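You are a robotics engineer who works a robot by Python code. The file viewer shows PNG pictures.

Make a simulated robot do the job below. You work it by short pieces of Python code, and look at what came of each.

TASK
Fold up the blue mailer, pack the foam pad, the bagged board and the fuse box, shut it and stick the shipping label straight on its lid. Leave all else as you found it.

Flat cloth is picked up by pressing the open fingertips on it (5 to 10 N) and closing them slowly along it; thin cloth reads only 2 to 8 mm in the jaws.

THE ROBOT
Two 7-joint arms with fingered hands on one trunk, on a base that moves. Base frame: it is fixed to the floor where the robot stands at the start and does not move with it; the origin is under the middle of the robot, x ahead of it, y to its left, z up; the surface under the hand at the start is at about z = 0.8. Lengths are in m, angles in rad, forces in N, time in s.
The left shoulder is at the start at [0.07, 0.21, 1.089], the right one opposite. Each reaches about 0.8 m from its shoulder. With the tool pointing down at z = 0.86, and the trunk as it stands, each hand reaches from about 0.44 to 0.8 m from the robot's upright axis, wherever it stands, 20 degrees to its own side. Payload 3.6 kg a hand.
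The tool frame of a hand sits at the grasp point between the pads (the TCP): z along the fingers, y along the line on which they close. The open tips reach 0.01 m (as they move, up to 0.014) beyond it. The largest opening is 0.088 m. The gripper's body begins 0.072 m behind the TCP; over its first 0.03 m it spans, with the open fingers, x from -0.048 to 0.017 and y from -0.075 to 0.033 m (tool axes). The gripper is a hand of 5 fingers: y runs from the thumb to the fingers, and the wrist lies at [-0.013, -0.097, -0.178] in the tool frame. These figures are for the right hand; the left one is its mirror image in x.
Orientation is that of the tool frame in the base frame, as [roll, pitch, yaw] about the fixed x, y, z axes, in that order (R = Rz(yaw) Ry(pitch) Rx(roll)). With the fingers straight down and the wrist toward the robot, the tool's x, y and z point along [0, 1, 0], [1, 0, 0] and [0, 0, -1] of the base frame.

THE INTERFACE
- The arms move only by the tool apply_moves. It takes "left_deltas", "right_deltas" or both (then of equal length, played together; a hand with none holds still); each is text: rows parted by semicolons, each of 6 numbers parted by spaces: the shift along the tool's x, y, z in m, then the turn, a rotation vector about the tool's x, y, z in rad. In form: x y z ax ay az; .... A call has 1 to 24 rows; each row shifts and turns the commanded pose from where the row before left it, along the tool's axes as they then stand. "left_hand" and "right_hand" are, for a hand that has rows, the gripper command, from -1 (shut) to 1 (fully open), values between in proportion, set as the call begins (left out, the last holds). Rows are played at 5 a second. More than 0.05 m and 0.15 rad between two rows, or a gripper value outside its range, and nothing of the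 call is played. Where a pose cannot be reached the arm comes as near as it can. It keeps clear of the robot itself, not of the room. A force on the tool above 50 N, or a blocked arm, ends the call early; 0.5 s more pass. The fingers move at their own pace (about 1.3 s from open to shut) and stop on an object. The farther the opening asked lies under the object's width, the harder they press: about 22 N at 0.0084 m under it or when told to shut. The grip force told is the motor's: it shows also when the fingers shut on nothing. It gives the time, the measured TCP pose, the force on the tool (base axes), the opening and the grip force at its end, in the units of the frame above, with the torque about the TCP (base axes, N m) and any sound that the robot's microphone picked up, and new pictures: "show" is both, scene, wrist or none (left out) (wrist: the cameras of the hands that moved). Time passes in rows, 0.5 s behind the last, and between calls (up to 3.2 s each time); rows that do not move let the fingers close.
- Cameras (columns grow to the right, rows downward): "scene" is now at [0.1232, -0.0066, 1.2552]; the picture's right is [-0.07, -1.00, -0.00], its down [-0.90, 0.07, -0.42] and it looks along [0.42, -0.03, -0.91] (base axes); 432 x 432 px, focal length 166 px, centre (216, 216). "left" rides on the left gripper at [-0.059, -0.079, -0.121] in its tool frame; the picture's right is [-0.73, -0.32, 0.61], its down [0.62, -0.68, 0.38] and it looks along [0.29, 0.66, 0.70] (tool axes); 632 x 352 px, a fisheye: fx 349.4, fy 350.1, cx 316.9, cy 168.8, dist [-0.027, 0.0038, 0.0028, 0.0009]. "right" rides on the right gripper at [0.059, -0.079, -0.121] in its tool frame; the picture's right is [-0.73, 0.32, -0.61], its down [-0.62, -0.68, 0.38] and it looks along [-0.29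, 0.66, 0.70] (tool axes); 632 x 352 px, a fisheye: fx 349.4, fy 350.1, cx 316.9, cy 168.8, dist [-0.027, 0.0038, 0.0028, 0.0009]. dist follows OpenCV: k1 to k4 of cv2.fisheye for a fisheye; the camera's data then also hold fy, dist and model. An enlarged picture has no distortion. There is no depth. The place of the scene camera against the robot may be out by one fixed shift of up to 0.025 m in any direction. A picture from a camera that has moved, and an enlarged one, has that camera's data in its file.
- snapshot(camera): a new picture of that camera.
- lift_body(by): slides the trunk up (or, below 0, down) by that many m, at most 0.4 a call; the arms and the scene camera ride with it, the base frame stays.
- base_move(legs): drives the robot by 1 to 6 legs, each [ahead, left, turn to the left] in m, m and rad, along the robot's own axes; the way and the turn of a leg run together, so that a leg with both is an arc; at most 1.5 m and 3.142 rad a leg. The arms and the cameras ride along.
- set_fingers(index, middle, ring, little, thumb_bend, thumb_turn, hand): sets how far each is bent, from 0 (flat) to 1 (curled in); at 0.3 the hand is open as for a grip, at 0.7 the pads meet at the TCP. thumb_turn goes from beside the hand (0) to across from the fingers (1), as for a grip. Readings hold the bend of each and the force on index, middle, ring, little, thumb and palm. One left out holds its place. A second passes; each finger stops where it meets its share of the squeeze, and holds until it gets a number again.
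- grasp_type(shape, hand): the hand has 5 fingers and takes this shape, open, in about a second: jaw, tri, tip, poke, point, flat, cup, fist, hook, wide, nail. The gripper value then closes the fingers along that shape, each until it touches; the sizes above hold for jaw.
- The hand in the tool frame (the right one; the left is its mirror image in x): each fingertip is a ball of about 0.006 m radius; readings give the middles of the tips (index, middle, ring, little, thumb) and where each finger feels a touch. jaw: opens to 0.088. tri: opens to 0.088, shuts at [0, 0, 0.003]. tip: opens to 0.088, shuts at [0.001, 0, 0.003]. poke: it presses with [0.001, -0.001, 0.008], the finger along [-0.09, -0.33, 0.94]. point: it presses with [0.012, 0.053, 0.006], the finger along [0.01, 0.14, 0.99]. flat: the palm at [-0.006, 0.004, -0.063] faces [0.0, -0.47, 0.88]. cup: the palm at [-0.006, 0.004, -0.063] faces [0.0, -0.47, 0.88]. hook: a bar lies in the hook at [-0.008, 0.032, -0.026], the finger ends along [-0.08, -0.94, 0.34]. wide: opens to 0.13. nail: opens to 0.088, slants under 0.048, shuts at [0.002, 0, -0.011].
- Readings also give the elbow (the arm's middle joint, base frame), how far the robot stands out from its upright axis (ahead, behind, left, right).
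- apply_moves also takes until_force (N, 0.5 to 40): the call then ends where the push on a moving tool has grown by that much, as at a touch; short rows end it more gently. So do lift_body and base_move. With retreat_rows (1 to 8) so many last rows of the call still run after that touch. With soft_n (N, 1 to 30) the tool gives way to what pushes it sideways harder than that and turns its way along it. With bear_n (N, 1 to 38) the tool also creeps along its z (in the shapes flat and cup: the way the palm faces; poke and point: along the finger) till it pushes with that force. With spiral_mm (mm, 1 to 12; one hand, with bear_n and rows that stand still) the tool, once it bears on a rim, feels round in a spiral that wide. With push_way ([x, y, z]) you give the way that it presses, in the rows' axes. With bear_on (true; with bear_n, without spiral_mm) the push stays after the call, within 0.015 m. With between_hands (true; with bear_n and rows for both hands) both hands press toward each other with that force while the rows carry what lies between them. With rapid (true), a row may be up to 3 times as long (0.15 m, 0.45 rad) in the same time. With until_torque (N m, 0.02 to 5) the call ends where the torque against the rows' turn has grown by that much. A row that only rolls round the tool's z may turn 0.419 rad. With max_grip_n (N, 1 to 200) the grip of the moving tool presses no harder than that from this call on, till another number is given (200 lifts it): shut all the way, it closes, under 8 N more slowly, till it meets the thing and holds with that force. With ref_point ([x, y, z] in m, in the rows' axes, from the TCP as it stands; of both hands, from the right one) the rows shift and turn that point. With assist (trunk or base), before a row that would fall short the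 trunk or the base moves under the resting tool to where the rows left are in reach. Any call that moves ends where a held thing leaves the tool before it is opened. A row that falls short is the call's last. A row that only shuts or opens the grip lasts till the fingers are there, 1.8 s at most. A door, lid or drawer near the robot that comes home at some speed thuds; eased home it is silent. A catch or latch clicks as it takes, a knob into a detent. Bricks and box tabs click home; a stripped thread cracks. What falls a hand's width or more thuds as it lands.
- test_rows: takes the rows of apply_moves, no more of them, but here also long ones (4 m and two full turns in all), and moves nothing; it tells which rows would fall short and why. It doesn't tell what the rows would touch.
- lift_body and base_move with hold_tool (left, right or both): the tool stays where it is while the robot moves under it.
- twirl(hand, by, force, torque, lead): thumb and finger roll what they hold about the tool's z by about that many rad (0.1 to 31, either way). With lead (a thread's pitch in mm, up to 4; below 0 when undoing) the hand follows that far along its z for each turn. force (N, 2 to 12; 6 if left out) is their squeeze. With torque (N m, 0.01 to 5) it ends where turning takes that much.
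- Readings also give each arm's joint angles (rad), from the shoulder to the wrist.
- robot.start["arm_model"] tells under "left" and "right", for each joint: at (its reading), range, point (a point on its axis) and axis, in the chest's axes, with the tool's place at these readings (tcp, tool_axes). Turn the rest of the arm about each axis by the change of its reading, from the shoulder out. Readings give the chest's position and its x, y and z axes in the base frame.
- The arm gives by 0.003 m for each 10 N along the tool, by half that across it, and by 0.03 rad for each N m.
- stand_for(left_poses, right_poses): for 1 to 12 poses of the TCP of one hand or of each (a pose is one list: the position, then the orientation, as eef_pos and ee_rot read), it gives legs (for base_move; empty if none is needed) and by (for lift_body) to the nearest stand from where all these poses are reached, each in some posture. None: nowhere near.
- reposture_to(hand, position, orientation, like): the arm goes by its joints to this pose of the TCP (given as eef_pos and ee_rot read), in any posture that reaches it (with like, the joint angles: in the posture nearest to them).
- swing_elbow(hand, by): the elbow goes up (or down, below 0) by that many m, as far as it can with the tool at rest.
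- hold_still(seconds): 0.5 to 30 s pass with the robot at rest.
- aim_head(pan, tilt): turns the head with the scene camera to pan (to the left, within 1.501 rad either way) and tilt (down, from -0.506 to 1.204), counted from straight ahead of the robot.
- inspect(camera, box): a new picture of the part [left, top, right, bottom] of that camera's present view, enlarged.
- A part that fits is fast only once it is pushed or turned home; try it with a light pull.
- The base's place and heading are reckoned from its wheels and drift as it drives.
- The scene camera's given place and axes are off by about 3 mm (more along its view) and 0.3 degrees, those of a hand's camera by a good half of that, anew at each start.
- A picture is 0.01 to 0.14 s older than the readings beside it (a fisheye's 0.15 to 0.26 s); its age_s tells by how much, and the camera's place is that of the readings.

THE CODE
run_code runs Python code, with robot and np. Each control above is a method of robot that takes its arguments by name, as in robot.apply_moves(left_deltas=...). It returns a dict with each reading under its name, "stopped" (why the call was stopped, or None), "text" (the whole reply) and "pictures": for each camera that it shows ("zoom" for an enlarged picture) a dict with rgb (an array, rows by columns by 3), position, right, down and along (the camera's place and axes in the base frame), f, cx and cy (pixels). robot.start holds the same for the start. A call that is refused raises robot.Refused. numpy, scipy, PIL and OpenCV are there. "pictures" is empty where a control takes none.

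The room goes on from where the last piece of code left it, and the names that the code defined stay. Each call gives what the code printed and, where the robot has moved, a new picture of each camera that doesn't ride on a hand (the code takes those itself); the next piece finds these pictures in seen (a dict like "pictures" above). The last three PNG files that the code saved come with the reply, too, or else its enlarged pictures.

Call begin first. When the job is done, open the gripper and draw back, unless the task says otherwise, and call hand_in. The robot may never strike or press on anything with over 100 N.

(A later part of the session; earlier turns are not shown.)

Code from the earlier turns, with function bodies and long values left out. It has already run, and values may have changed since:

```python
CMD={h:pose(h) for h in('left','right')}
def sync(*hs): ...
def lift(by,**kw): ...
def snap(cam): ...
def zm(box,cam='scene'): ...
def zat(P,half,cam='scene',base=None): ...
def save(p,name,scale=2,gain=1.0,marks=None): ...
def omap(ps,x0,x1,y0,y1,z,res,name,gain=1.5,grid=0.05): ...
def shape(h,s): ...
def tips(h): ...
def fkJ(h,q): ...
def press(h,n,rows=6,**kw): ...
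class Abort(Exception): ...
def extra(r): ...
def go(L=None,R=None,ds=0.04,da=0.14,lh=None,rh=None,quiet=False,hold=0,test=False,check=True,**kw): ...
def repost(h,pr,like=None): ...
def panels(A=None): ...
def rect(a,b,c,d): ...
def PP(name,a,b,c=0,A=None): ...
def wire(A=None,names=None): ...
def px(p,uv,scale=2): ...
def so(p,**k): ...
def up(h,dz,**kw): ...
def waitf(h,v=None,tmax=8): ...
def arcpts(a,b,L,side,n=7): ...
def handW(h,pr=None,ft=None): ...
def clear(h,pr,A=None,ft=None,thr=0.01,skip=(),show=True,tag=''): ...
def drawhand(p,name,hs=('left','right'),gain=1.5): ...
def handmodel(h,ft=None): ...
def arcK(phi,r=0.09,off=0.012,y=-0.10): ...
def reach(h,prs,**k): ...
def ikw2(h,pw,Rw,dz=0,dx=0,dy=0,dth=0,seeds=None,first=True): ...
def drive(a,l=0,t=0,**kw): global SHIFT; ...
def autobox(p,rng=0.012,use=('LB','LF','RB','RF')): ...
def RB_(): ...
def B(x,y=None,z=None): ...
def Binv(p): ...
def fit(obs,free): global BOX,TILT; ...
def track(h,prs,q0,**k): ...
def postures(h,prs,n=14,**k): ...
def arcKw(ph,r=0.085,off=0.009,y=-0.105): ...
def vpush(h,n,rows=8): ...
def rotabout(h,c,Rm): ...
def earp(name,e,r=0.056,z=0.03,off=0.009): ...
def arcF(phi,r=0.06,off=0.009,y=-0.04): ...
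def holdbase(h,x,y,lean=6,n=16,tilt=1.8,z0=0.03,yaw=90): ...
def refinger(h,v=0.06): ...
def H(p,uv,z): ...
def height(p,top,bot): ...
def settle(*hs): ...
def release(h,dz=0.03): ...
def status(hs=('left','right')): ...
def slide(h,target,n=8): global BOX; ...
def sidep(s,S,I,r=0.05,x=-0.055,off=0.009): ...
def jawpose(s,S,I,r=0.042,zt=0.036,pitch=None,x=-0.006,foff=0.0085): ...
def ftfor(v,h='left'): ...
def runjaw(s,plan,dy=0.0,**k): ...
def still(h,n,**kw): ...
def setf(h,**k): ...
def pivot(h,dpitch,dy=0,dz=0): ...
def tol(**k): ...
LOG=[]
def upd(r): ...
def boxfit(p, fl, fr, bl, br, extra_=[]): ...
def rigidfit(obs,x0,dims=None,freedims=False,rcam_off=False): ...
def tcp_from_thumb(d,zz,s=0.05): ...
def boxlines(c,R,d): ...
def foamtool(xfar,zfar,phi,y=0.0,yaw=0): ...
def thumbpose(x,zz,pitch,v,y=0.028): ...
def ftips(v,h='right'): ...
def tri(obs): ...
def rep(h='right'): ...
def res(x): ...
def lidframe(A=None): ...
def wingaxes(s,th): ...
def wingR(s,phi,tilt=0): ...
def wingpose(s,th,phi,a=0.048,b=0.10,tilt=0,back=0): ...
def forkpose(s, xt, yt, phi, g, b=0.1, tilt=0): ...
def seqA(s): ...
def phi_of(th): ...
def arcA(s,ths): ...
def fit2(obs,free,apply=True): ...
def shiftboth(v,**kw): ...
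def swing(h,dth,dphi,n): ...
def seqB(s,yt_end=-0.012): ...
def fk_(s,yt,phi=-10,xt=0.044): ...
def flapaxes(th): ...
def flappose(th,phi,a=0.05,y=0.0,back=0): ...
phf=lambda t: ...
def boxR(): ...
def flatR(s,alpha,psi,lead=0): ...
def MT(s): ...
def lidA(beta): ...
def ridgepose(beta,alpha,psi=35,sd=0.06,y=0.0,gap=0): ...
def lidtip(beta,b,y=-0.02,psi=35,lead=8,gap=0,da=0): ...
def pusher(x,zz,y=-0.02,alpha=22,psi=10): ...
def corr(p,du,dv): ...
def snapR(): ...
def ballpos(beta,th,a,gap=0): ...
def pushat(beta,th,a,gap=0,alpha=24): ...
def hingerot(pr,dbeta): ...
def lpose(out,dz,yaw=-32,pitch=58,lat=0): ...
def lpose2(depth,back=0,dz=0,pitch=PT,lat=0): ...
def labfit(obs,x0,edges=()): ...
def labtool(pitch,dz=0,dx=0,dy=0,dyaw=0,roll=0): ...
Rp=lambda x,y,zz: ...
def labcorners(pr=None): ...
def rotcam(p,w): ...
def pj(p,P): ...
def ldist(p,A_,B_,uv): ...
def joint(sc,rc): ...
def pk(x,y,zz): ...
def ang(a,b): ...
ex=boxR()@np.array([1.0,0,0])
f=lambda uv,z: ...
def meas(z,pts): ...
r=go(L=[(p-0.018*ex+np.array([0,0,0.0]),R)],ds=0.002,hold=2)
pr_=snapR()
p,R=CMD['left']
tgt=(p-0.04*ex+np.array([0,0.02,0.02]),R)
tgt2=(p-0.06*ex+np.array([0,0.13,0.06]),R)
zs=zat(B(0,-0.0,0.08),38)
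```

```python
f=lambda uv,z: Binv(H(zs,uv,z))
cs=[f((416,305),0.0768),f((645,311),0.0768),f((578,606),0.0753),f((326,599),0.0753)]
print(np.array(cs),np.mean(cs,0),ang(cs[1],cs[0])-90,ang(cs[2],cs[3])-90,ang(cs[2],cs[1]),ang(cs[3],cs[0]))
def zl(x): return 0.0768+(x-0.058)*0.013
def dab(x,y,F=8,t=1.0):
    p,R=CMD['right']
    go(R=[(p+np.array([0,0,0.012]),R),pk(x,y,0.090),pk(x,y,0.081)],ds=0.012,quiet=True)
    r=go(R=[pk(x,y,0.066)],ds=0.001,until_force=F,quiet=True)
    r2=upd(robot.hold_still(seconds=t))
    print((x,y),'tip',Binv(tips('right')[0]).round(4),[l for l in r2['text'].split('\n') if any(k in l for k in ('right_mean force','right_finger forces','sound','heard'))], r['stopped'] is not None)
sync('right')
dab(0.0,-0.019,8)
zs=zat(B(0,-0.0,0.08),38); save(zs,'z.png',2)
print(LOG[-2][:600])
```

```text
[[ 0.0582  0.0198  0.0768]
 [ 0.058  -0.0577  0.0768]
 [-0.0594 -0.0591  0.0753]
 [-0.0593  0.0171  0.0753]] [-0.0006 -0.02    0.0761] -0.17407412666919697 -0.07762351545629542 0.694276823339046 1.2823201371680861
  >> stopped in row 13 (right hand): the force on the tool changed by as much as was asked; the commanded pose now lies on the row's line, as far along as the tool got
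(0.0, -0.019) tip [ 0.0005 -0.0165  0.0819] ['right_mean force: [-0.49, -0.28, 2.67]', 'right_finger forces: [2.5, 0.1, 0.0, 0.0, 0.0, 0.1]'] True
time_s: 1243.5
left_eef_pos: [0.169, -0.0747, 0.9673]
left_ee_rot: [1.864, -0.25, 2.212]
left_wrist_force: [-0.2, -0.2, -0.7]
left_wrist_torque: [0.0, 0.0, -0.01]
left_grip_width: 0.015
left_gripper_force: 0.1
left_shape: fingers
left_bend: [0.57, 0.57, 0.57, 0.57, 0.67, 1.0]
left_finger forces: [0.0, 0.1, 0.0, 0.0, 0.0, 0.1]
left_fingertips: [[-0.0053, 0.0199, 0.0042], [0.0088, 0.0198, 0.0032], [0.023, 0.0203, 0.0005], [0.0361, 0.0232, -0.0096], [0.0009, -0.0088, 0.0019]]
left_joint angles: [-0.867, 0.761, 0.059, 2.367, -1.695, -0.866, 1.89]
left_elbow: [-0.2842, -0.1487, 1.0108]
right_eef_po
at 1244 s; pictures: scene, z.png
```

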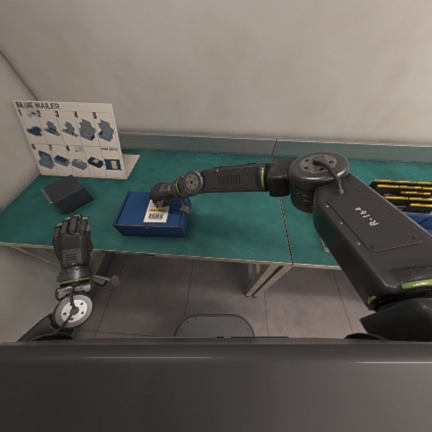

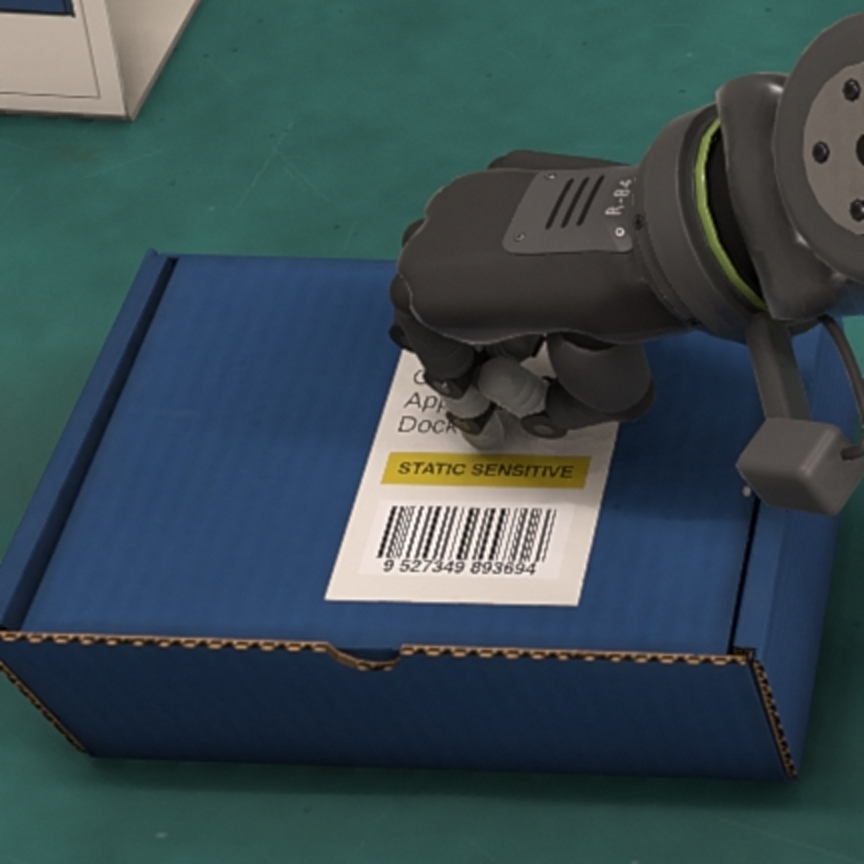

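```python
def bear(F=8,n=8):
    Rr=CMD['right'][1]; pw=(Rr.T@np.array([0,0,-1.0])).round(4).tolist()
    r=upd(robot.apply_moves(right_deltas=';'.join(['0 0 0 0 0 0']*n),bear_n=F,push_way=pw)); sync('right')
    print('  tip',Binv(tips('right')[0]).round(4),[l for l in r['text'].split('\n') if any(k in l for k in ('right_mean force','right_finger forces','sound','heard','click'))], r['stopped'])
bear(8)
def dab(x,y,F=8):
    p,R=CMD['right']
    go(R=[(p+np.array([0,0,0.014]),R),pk(x,y,0.090),pk(x,y,0.080)],ds=0.012,quiet=True)
    r=go(R=[pk(x,y,0.069)],ds=0.0015,until_force=2.5,quiet=True)
    print((x,y)); bear(F)
for x,y in [(-0.044,-0.020),(-0.044,0.005),(-0.044,-0.046)]: dab(x,y)
zs=zat(B(0,-0.0,0.08),38); save(zs,'z.png',2)
```

```text
tip [ 0.0007 -0.0166  0.0818] ['right_mean force: [-1.18, -0.69, 6.95]', 'right_finger forces: [7.0, 0.0, 0.0, 0.1, 0.0, 0.0]'] None
  >> stopped in row 6 (right hand): the force on the tool changed by as much as was asked; the commanded pose now lies on the row's line, as far along as the tool got
(-0.044, -0.02)
  tip [-0.044  -0.0212  0.0808] ['right_mean force: [0.05, -0.82, 7.11]', 'right_finger forces: [8.1, 0.0, 0.0, 0.0, 0.1, 0.0]'] None
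  >> stopped in row 6 (right hand): the force on the tool changed by as much as was asked; the commanded pose now lies on the row's line, as far along as the tool got
(-0.044, 0.005)
  tip [-0.044   0.0029  0.08  ] ['right_mean force: [-0.4, 0.27, 6.61]', 'right_finger forces: [6.5, 0.1, 0.0, 0.1, 0.0, 0.1]'] None
  >> stopped in row 6 (right hand): the force on the tool changed by as much as was asked; the commanded pose now lies on the row's line, as far along as the tool got
(-0.044, -0.046)
  tip [-0.0456 -0.0449  0.078 ] ['right_mean force: [0.67, -0.64, 6.86]', 'right_finger forces: [8.7, 0.0, 0.1, 0.0, 0.0, 0.0]'] None
at 1264 s; pictures: scene, z.png
```

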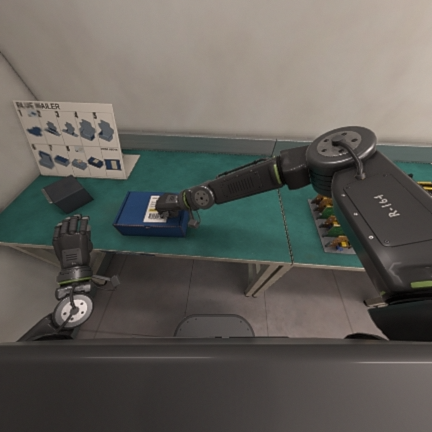

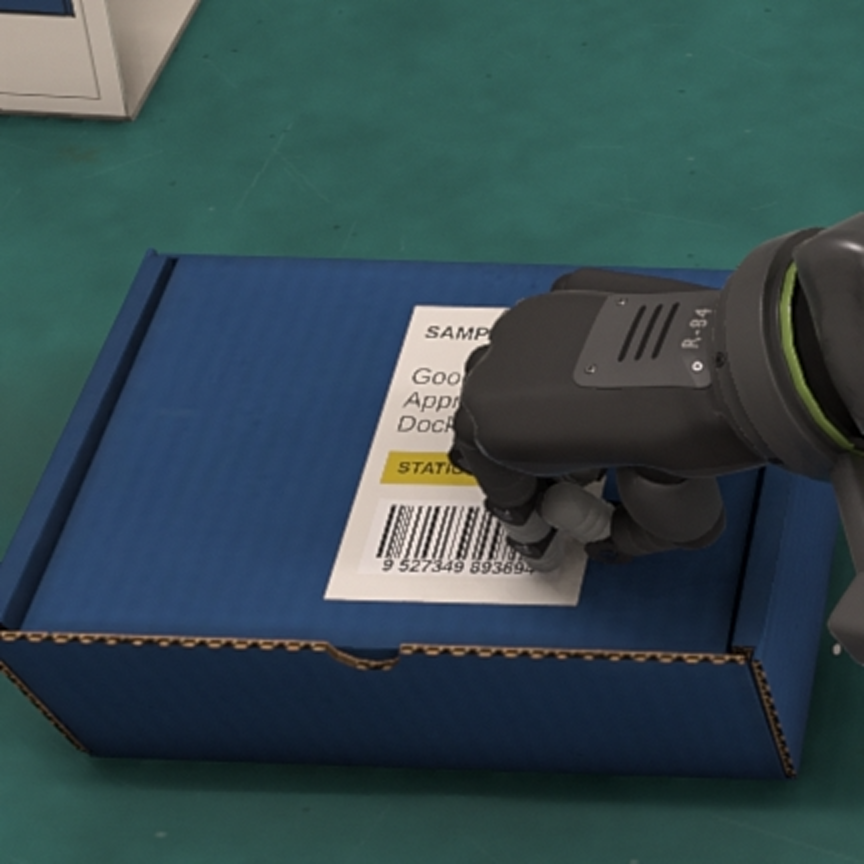

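```python
for x,y in [(0.0,-0.046),(0.0,0.005),(0.044,0.005),(0.044,-0.020),(0.044,-0.046)]: dab(x,y)
p,R=CMD['right']
go(R=[(p+np.array([0,0,0.02]),R),pk(0.0,-0.06,0.13)],ds=0.012)
zs=zat(B(0,-0.0,0.08),38); save(zs,'z.png',2)
pr_=snapR(); save(pr_,'r.png')
```

```text
>> stopped in row 5 (right hand): the force on the tool changed by as much as was asked; the commanded pose now lies on the row's line, as far along as the tool got
(0.0, -0.046)
  tip [ 0.0003 -0.0446  0.0818] ['right_mean force: [-0.31, -0.86, 7.21]', 'right_finger forces: [6.8, 0.0, 0.1, 0.0, 0.0, 0.0]'] None
  >> stopped in row 5 (right hand): the force on the tool changed by as much as was asked; the commanded pose now lies on the row's line, as far along as the tool got
(0.0, 0.005)
  tip [0.0014 0.003  0.0811] ['right_mean force: [-0.26, -0.77, 6.65]', 'right_finger forces: [8.1, 0.0, 0.0, 0.0, 0.0, 0.1]'] None
  >> stopped in row 4 (right hand): the force on the tool changed by as much as was asked; the commanded pose now lies on the row's line, as far along as the tool got
(0.044, 0.005)
  tip [0.0436 0.0052 0.0806] ['right_mean force: [0.49, -0.79, 6.68]', 'right_finger forces: [6.5, 0.0, 0.0, 0.0, 0.0, 0.0]'] None
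  >> stopped in row 4 (right hand): the force on the tool changed by as much as was asked; the commanded pose now lies on the row's line, as far along as the tool got
(0.044, -0.02)
  tip [ 0.0445 -0.0194  0.0811] ['right_mean force: [0.41, 0.02, 7.16]', 'right_finger forces: [6.2, 0.0, 0.0, 0.0, 0.0, 0.1]'] None
  >> stopped in row 5 (right hand): the force on the tool changed by as much as was asked; the commanded pose now lies on the row's line, as far along as the tool got
(0.044, -0.046)
  tip [ 0.0446 -0.0461  0.0822] ['right_mean force: [-0.06, -0.19, 7.21]', 'right_finger forces: [7.4, 0.0, 0.0, 0.1, 0.1, 0.0]'] None
R p [ 0.007  -0.0595  0.1352] err [ 0.4  1.7 -4.2] 0.7deg F [ 0.7 -0.  -0.7] w 0.0 ff [0.1, 0.1, 0.1, 0.0, 0.0, 0.0] q [ 1.47  0.24 -1.78  1.48  1.86 -0.34 -0.43] el [-0.13 -0.47  0.34]
at 1293 s; pictures: scene, z.png, r.png
```

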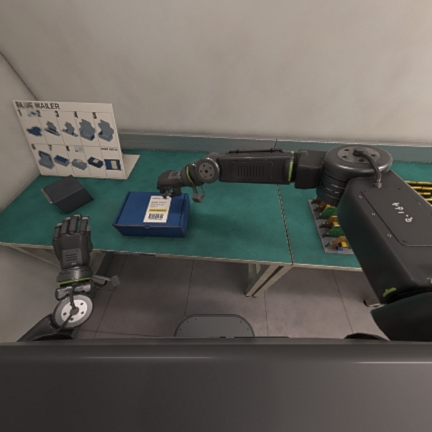

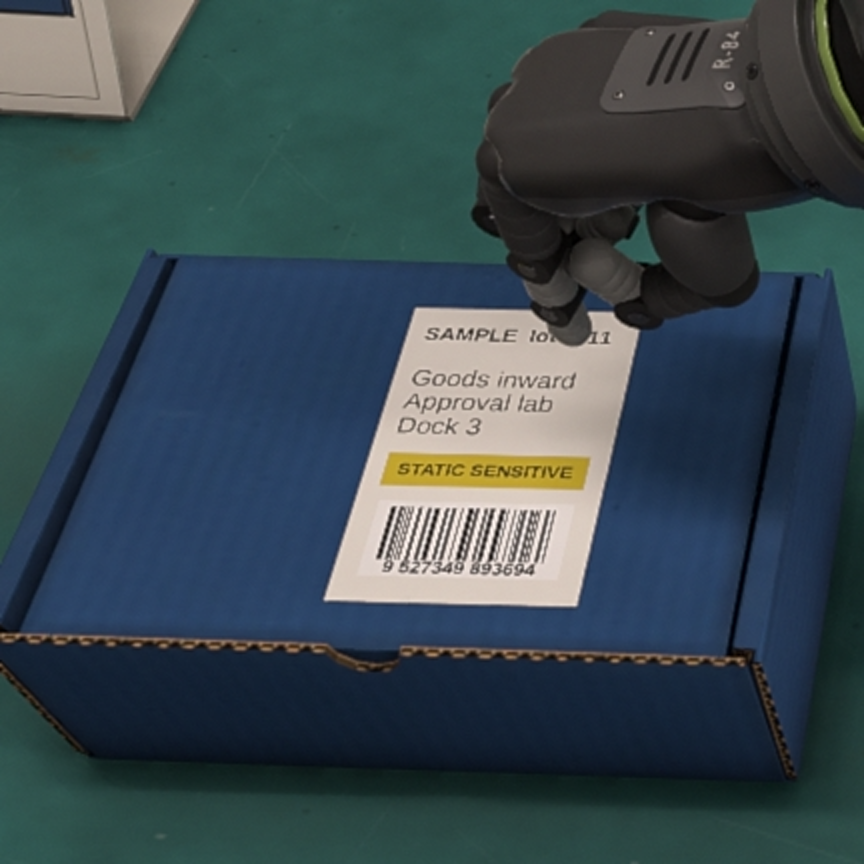

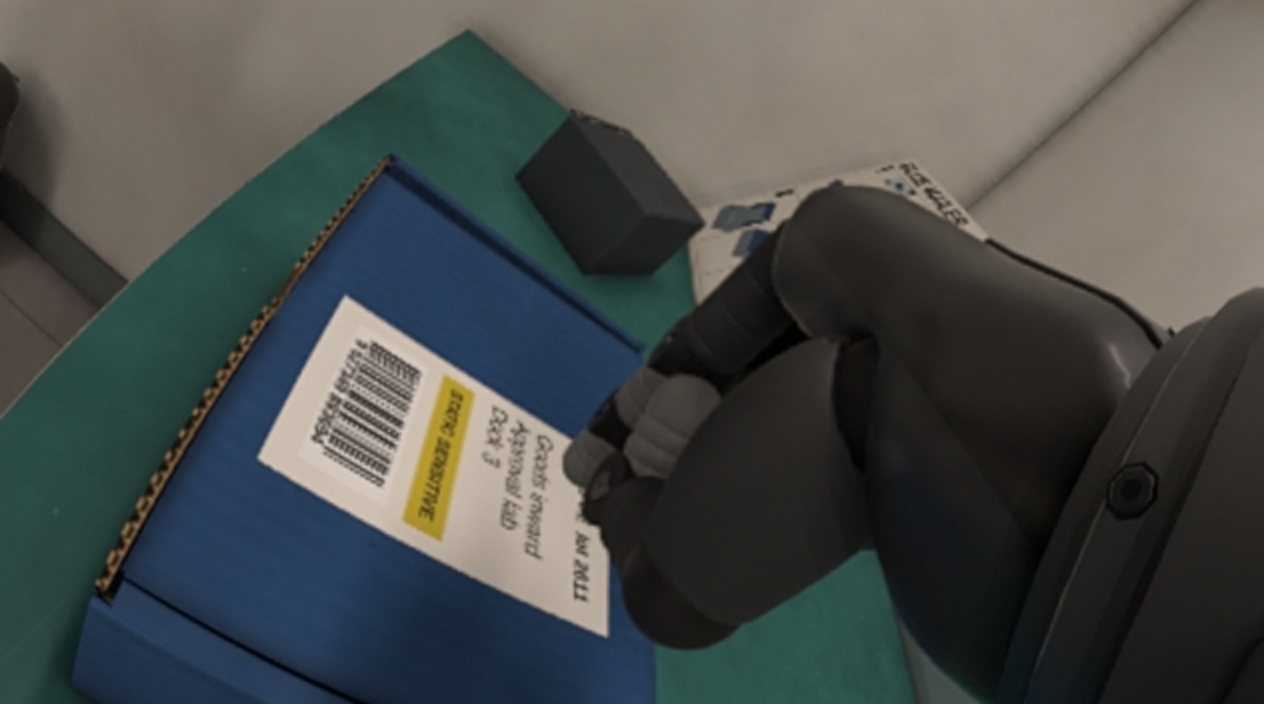

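```python
z1=zm([30,138,80,188]); save(z1,'s1.png',2)
z2=zm([75,138,125,188]); save(z2,'s2.png',2)
z3=zm([5,92,125,188]); save(z3,'s3.png',2)
```

```text
at 1293 s; pictures: s1.png, s2.png, s3.png
```

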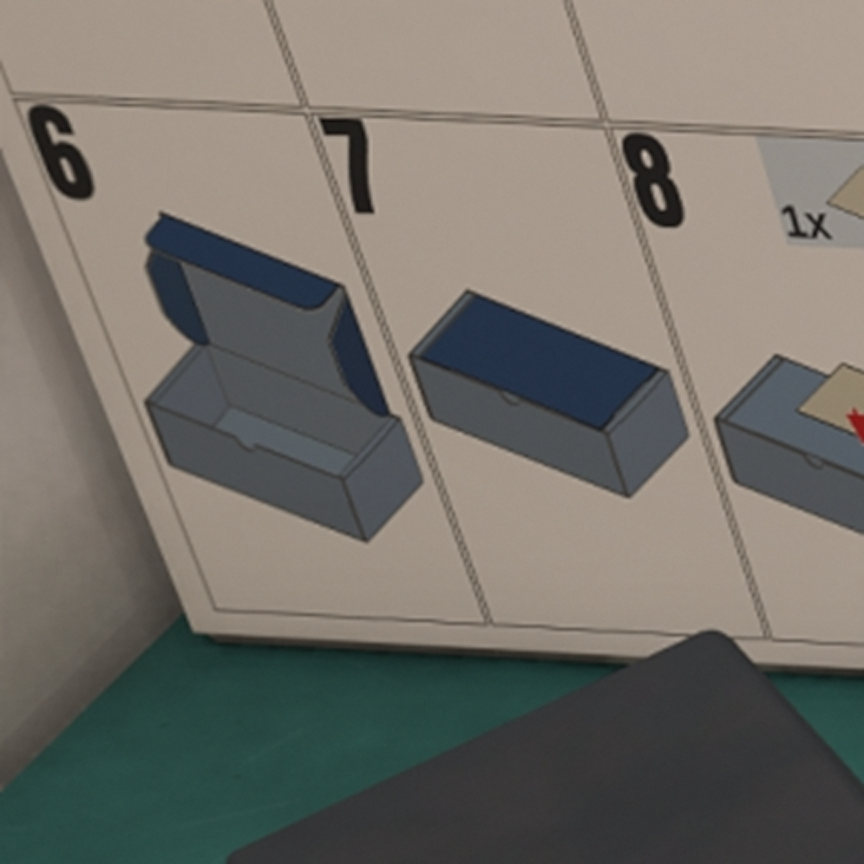

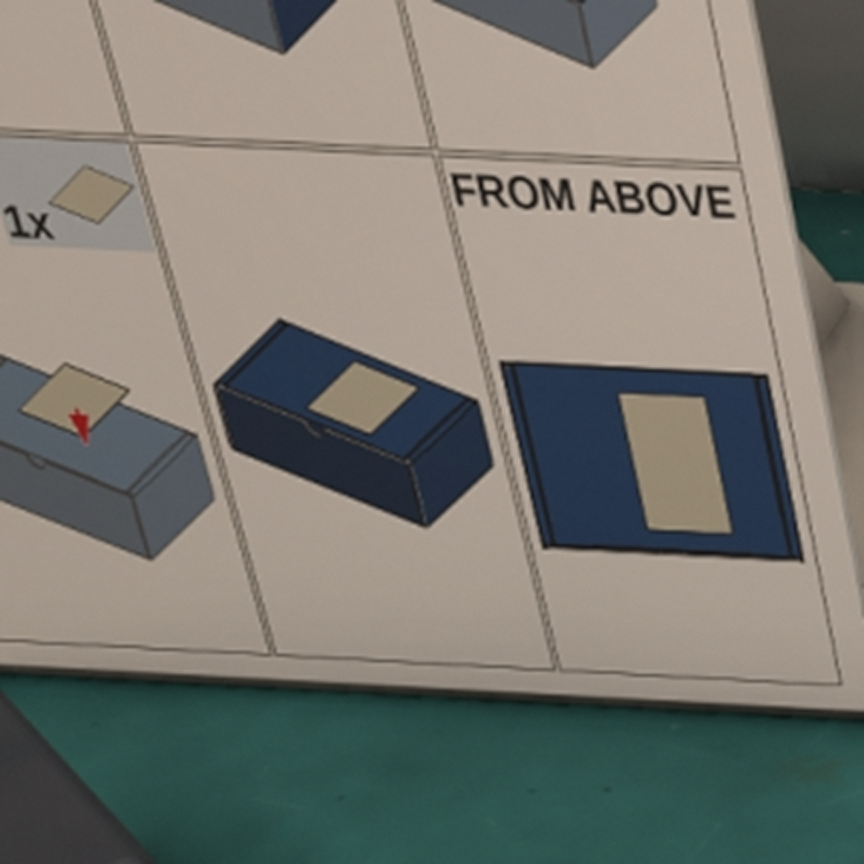

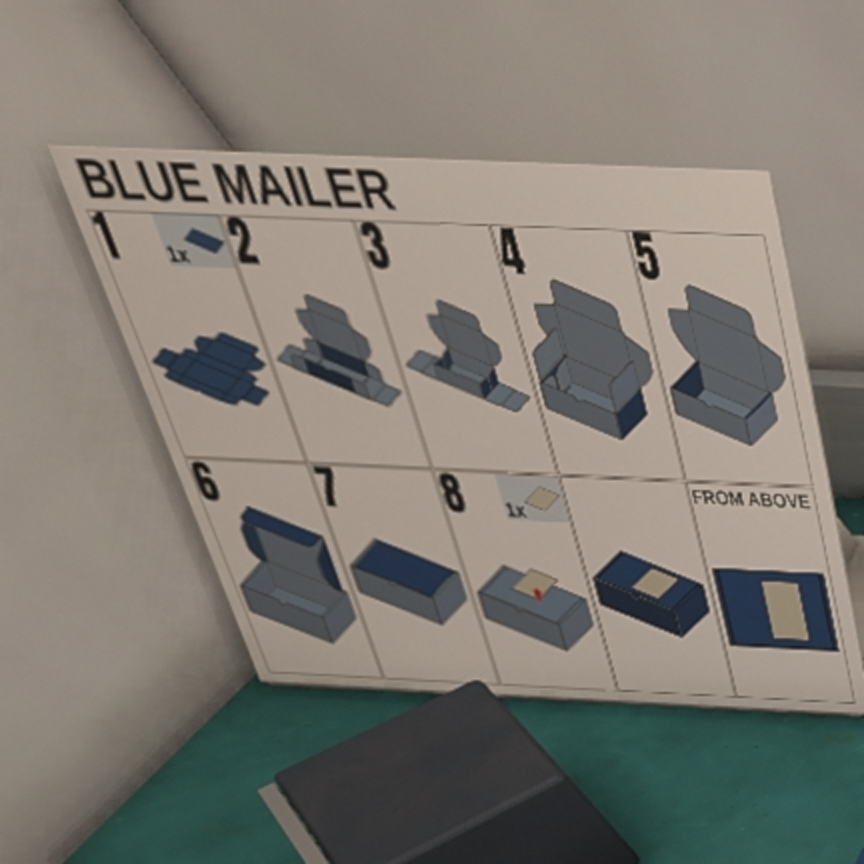

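```python
za=zat(B(0,-0.0,0.08),38); save(za,'za.png',2)
go(R=[pk(0.01,-0.025,0.095),pk(0.01,-0.025,0.080)],ds=0.012,quiet=True)
r=go(R=[pk(0.01,-0.025,0.069)],ds=0.0015,until_force=2.0,quiet=True)
bear(4,4)
p,R=CMD['right']; pw=(R.T@np.array([0,0,-1.0])).round(4).tolist()
ey=boxR()@np.array([0,1.0,0])
r=go(R=[(p+0.010*ey,R)],ds=0.002,bear_n=4,push_way=pw); sync('right')
print(Binv(tips('right')[0]),[l for l in r['text'].split('\n') if any(k in l for k in ('right_wrist_force','right_finger forces','sound','heard','click'))])
p,R=CMD['right']
go(R=[(p+np.array([0,0,0.02]),R),pk(0.0,-0.06,0.13)],ds=0.012)
zs=zat(B(0,-0.0,0.08),38); save(zs,'z.png',2)
```

```text
>> stopped in row 4 (right hand): the force on the tool changed by as much as was asked; the commanded pose now lies on the row's line, as far along as the tool got
  tip [ 0.0091 -0.0234  0.0807] ['right_mean force: [0.11, -0.18, 2.55]', 'right_finger forces: [4.4, 0.1, 0.1, 0.0, 0.0, 0.0]'] None
R p [ 0.0181 -0.0177  0.0842] err [ 0.  -1.7  1.5] 0.2deg F [-0.3 -0.4  3. ] w 0.0 ff [3.1, 0.0, 0.1, 0.1, 0.1, 0.0] q [ 1.29  0.07 -1.69  1.21  1.87 -0.38 -0.61] el [-0.13 -0.42  0.29]
[ 0.0096 -0.0185  0.0824] ['right_wrist_force: [-0.1, -0.5, 3.0]', 'right_finger forces: [3.1, 0.0, 0.1, 0.1, 0.1, 0.0]']
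R p [ 0.0079 -0.06    0.1377] err [ 1.3  1.2 -1.7] 0.3deg F [0.4 0.3 0.1] w 0.0 ff [0.0, 0.0, 0.0, 0.1, 0.1, 0.0] q [ 1.45  0.25 -1.74  1.49  1.81 -0.36 -0.4 ] el [-0.13 -0.48  0.33]
at 1300 s; pictures: scene, za.png, z.png
```

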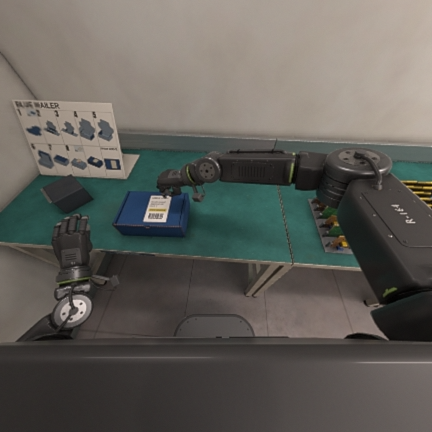

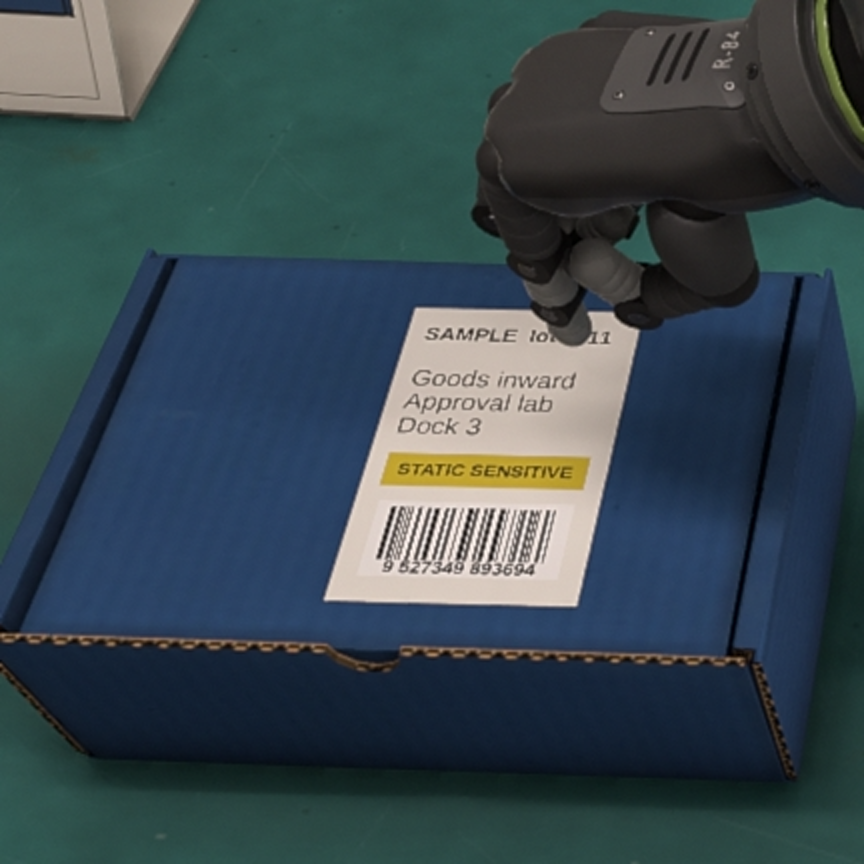

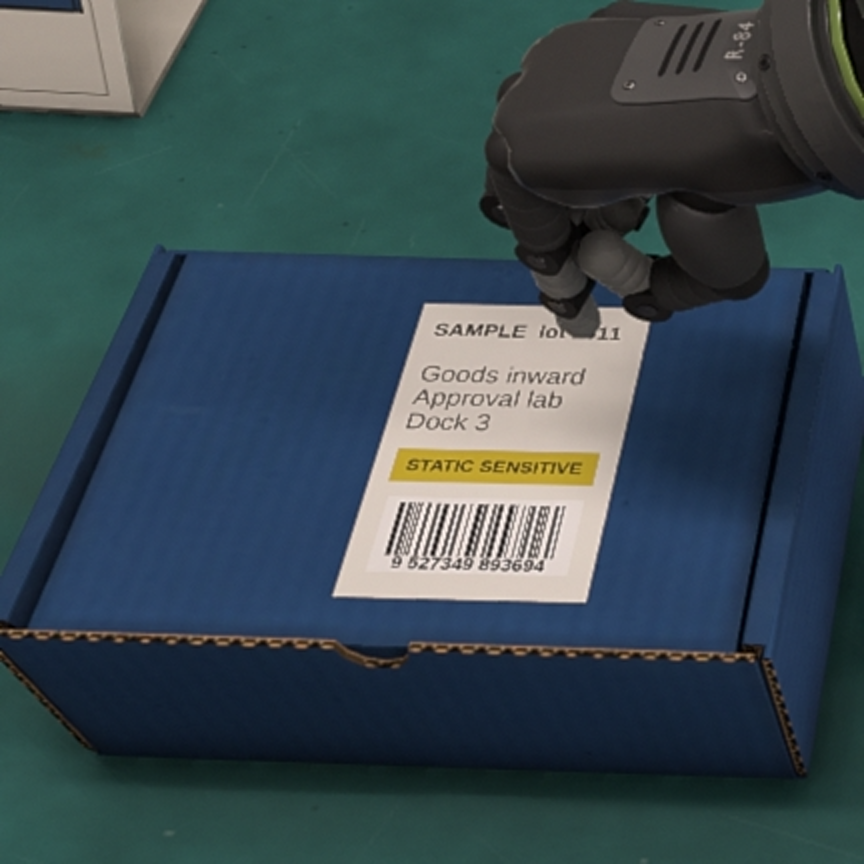

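```python
go(R=[pk(0.0,-0.02,0.095),pk(0.0,-0.02,0.080)],ds=0.012,quiet=True)
r=go(R=[pk(0.0,-0.02,0.069)],ds=0.0015,until_force=2.0,quiet=True)
bear(13,12)
bear(5,4)
for i in range(3):
    p,R=CMD['right']; pw=(R.T@np.array([0,0,-1.0])).round(4).tolist()
    r=go(R=[(p+0.008*ex,R)],ds=0.002,bear_n=5,push_way=pw,quiet=True); sync('right')
    print(Binv(tips('right')[0]),[l for l in r['text'].split('\n') if any(k in l for k in ('right_wrist_force','right_finger forces','sound','heard','click'))])
p,R=CMD['right']
go(R=[(p+np.array([0,0,0.02]),R),pk(0.0,-0.07,0.14)],ds=0.012)
zs=zat(B(0,-0.0,0.08),38); save(zs,'z.png',2)
o=omap([zs],-0.10,0.11,-0.14,0.14,0.0757,0.0003,'o.png',gain=1.2,grid=0)
```

```text
>> stopped in row 5 (right hand): the force on the tool changed by as much as was asked; the commanded pose now lies on the row's line, as far along as the tool got
  tip [-0.0025 -0.0174  0.0809] ['right_mean force: [-1.0, -1.7, 12.29]', 'right_finger forces: [13.3, 0.0, 0.0, 0.0, 0.0, 0.0]'] None
  tip [-0.003  -0.0184  0.0805] ['right_mean force: [-0.67, -0.09, 7.22]', 'right_finger forces: [4.0, 0.0, 0.0, 0.1, 0.0, 0.1]'] None
[ 0.006  -0.02    0.0818] ['right_wrist_force: [-1.6, -1.8, 4.4]', 'right_finger forces: [4.7, 0.0, 0.0, 0.0, 0.1, 0.1]']
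[ 0.0121 -0.0241  0.0811] ['right_wrist_force: [-0.1, 1.7, 5.1]', 'right_finger forces: [4.3, 0.0, 0.0, 0.0, 0.0, 0.0]']
[ 0.02   -0.0282  0.0829] ['right_wrist_force: [-2.6, -1.7, 5.1]', 'right_finger forces: [4.6, 0.0, 0.0, 0.0, 0.1, 0.0]']
R p [ 0.007  -0.071   0.1461] err [ 0.8  0.2 -3.3] 0.2deg F [ 0.   0.3 -0.2] w 0.0 ff [0.1, 0.0, 0.0, 0.0, 0.0, 0.1] q [ 1.42  0.29 -1.69  1.51  1.8  -0.4  -0.42] el [-0.13 -0.49  0.33]
at 1314 s; pictures: scene, z.png, o.png
```

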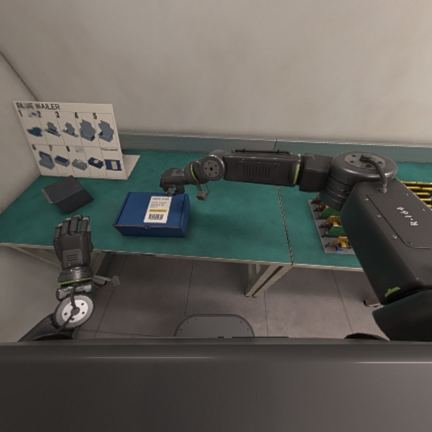

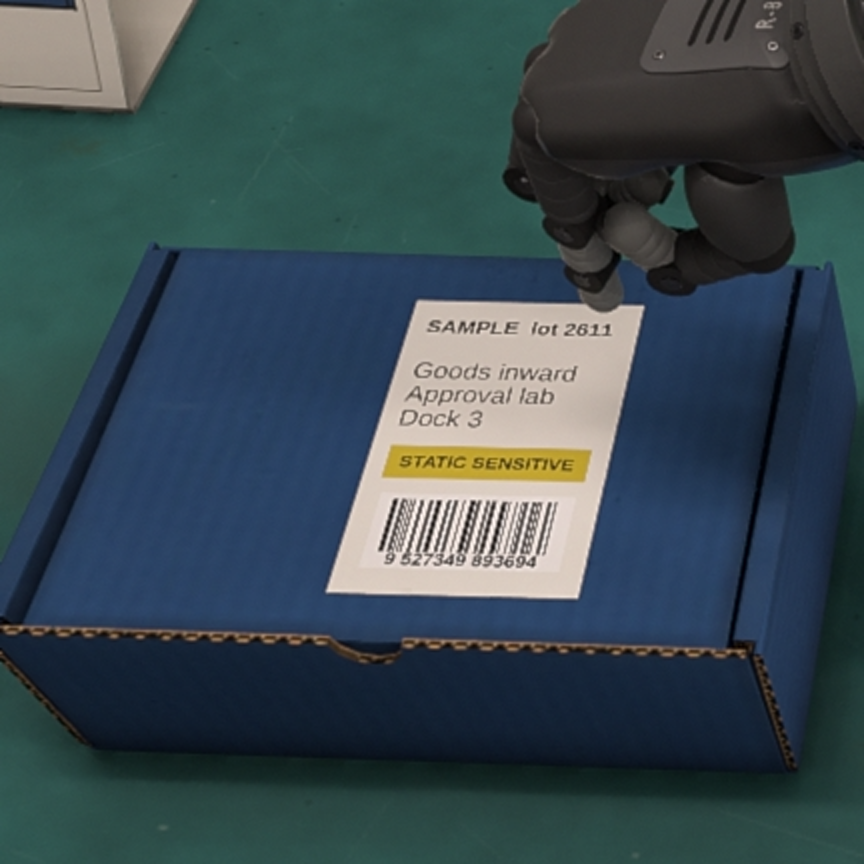

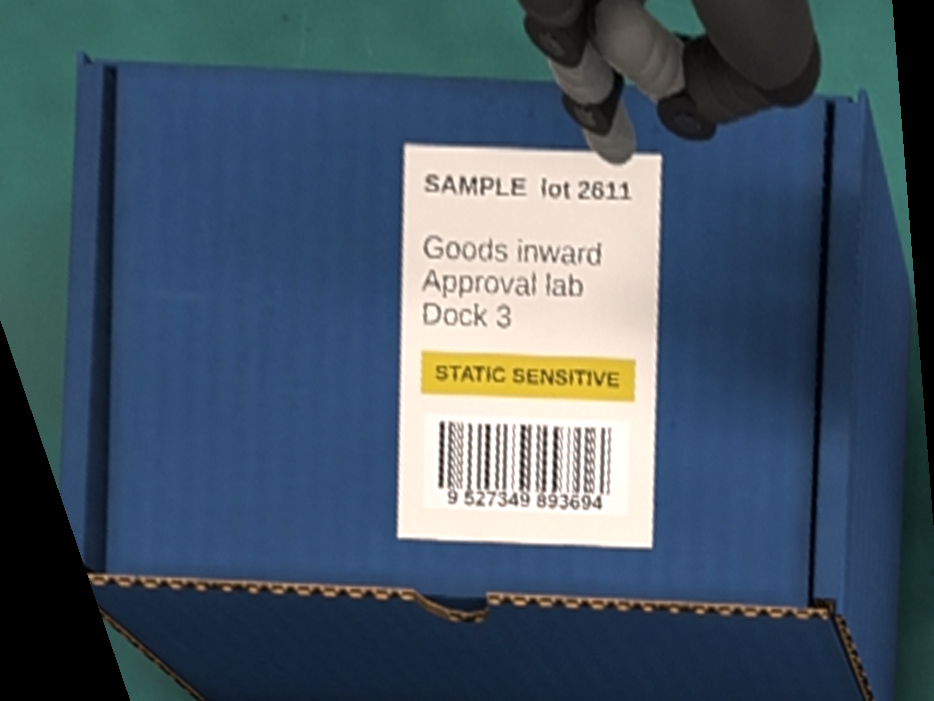

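```python
p,R=CMD['right']
wp=[(p+np.array([0,0,0.06]),R),(np.array([-0.03,-0.20,0.24]),R)]
ok=go(R=wp,test=True)
if ok: go(R=wp,ds=0.025)
shape('right','jaw'); shape('left','jaw')
r=upd(robot.apply_moves(left_deltas='0 0 0 0 0 0;'*5+'0 0 0 0 0 0',right_deltas='0 0 0 0 0 0;'*5+'0 0 0 0 0 0',left_hand=1,right_hand=1))
r=upd(robot.hold_still(seconds=10))
status()
ps=snap('scene'); save(ps,'s.png')
zs=zat(B(0,-0.0,0.06),42); save(zs,'z.png',2)
pr_=snapR(); save(pr_,'r.png')
```

```text
TEST every row is in reach
R p [-0.0305 -0.1984  0.239 ] err [-0.5  1.6 -1. ] 0.4deg F [ 0.  -1.2  0.9] w 0.0 ff [0.0, 0.0, 0.0, 0.0, 0.0, 0.0] q [ 1.55  0.74 -1.59  1.93  1.9  -0.55 -0.42] el [-0.18 -0.61  0.38]
L p [-0.1216  0.1232  0.168 ] err [ 2.2 -2.2  0.4] 0.1deg F [0.2 0.  0.6] w 0.0837 ff [0.1, 0.0, 0.1, 0.0, 0.0, 0.0] q [-0.86  0.76  0.04  2.34 -1.72 -0.87  1.91] el [-0.57  0.21  0.21]
R p [-0.0305 -0.1984  0.239 ] err [-0.5  1.6 -1. ] 0.3deg F [-0.2  0.6 -0.6] w 0.0811 ff [0.1, 0.0, 0.0, 0.1, 0.0, 0.0] q [ 1.55  0.74 -1.59  1.93  1.9  -0.55 -0.42] el [-0.18 -0.61  0.38]
at 1331 s; pictures: scene, s.png, z.png, r.png
```

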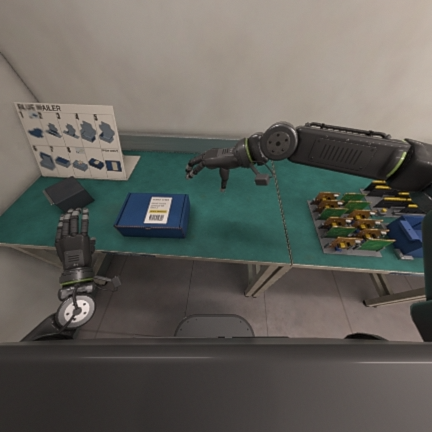

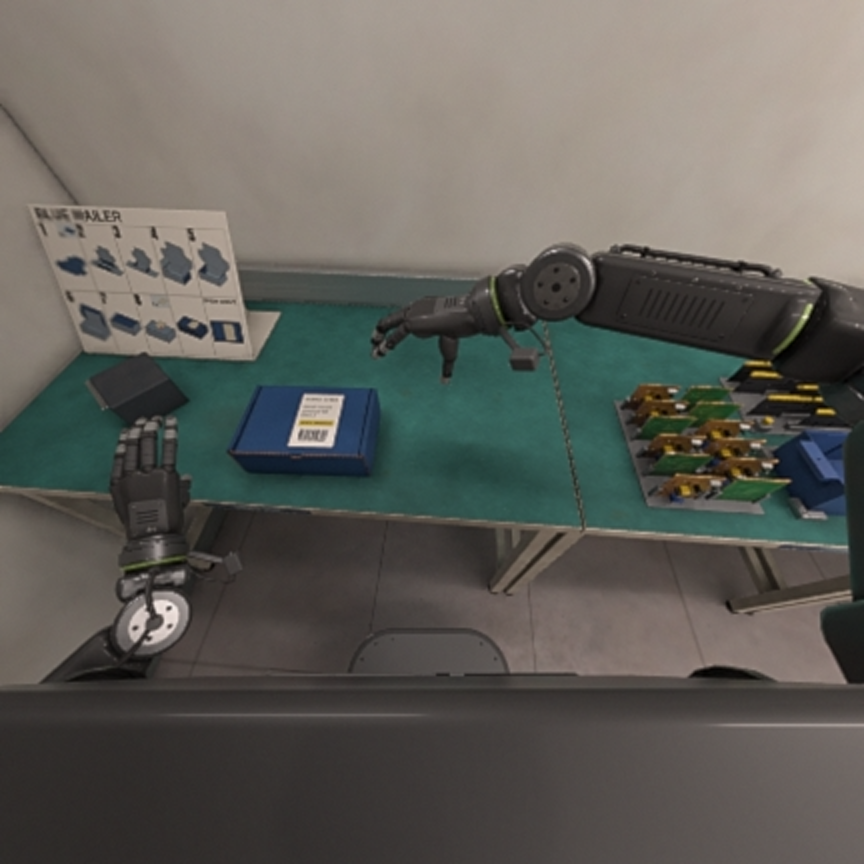

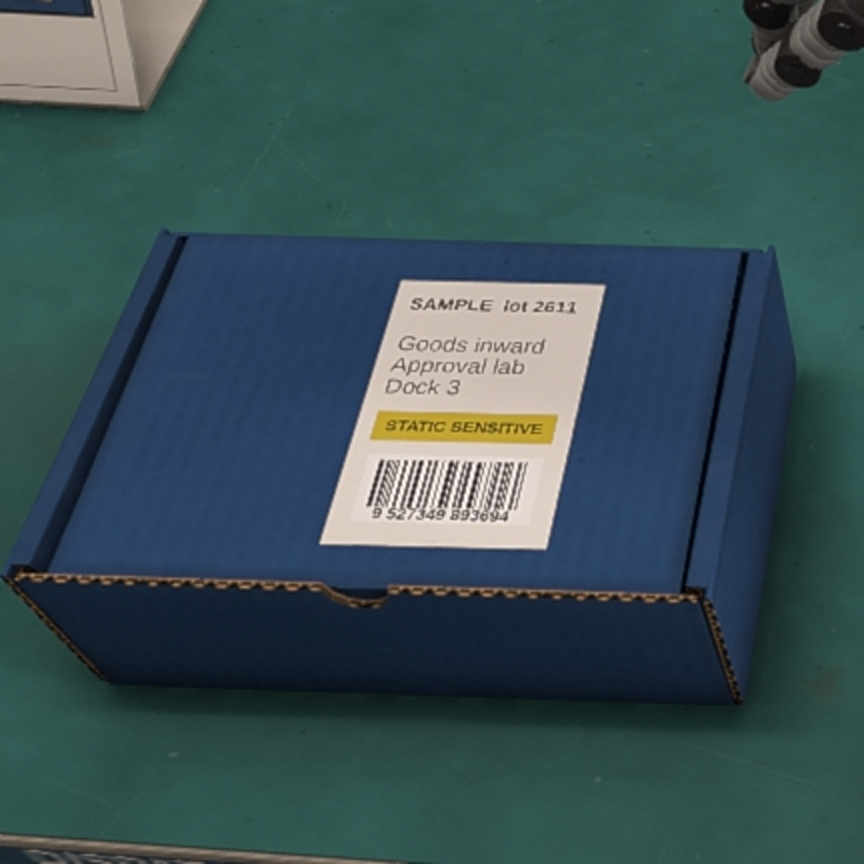

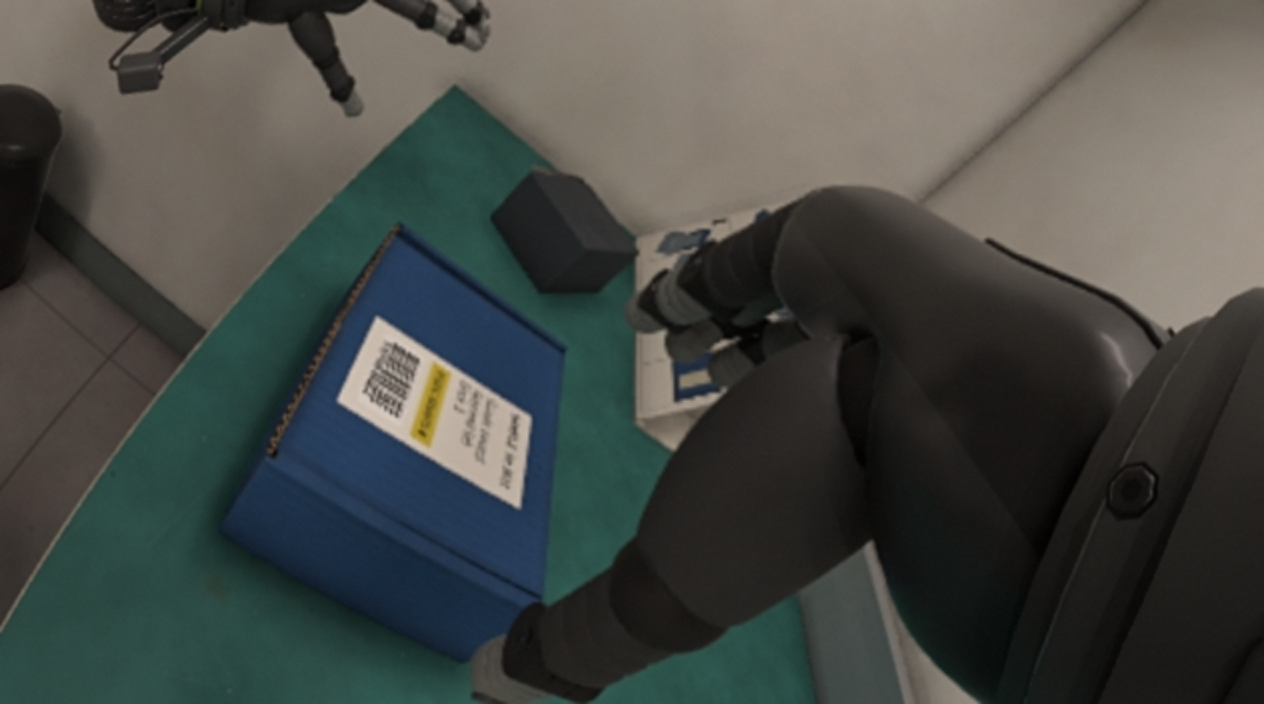

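```python
lift(0.10)
r=upd(robot.hold_still(seconds=3)); status()
zs=zat(B(0,-0.0,0.06),38); save(zs,'z.png',2)
```

```text
L p [-0.121   0.1229  0.2675] err [-0.2 -0.2  0.5] 0.0deg F [-0.9  0.3 -0.6] w 0.0837 ff [0.0, 0.0, 0.1, 0.1, 0.1, 0.0] q [-0.86  0.76  0.04  2.35 -1.72 -0.87  1.91] el [-0.57  0.21  0.31]
R p [-0.0305 -0.1972  0.3388] err [-0.2 -0.   0.5] 0.1deg F [ 0.1  0.6 -0.6] w 0.0811 ff [0.0, 0.0, 0.0, 0.0, 0.1, 0.0] q [ 1.56  0.74 -1.59  1.93  1.9  -0.55 -0.42] el [-0.18 -0.61  0.48]
at 1338 s; pictures: scene, z.png
```

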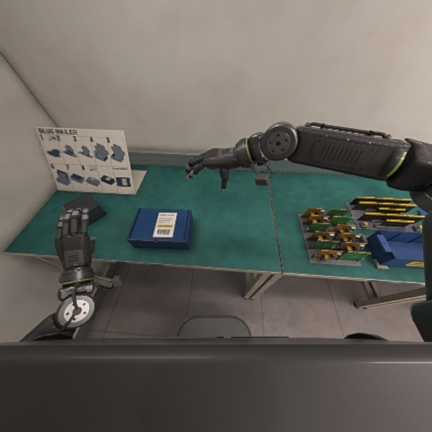

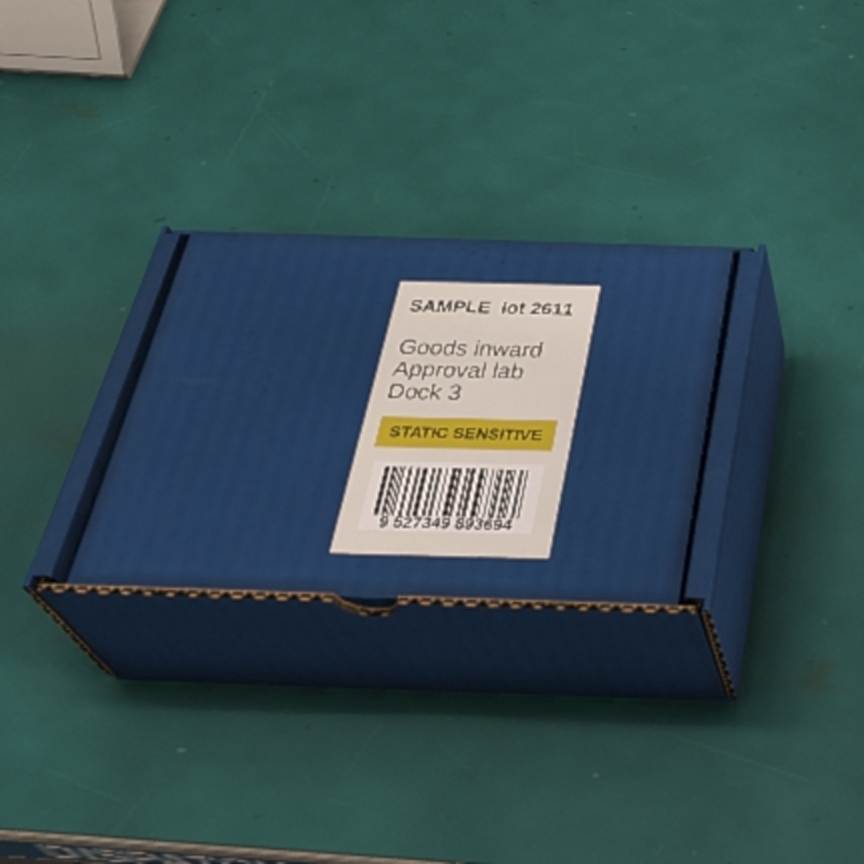

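Request:
hand_in()

```text
Handed in.
```

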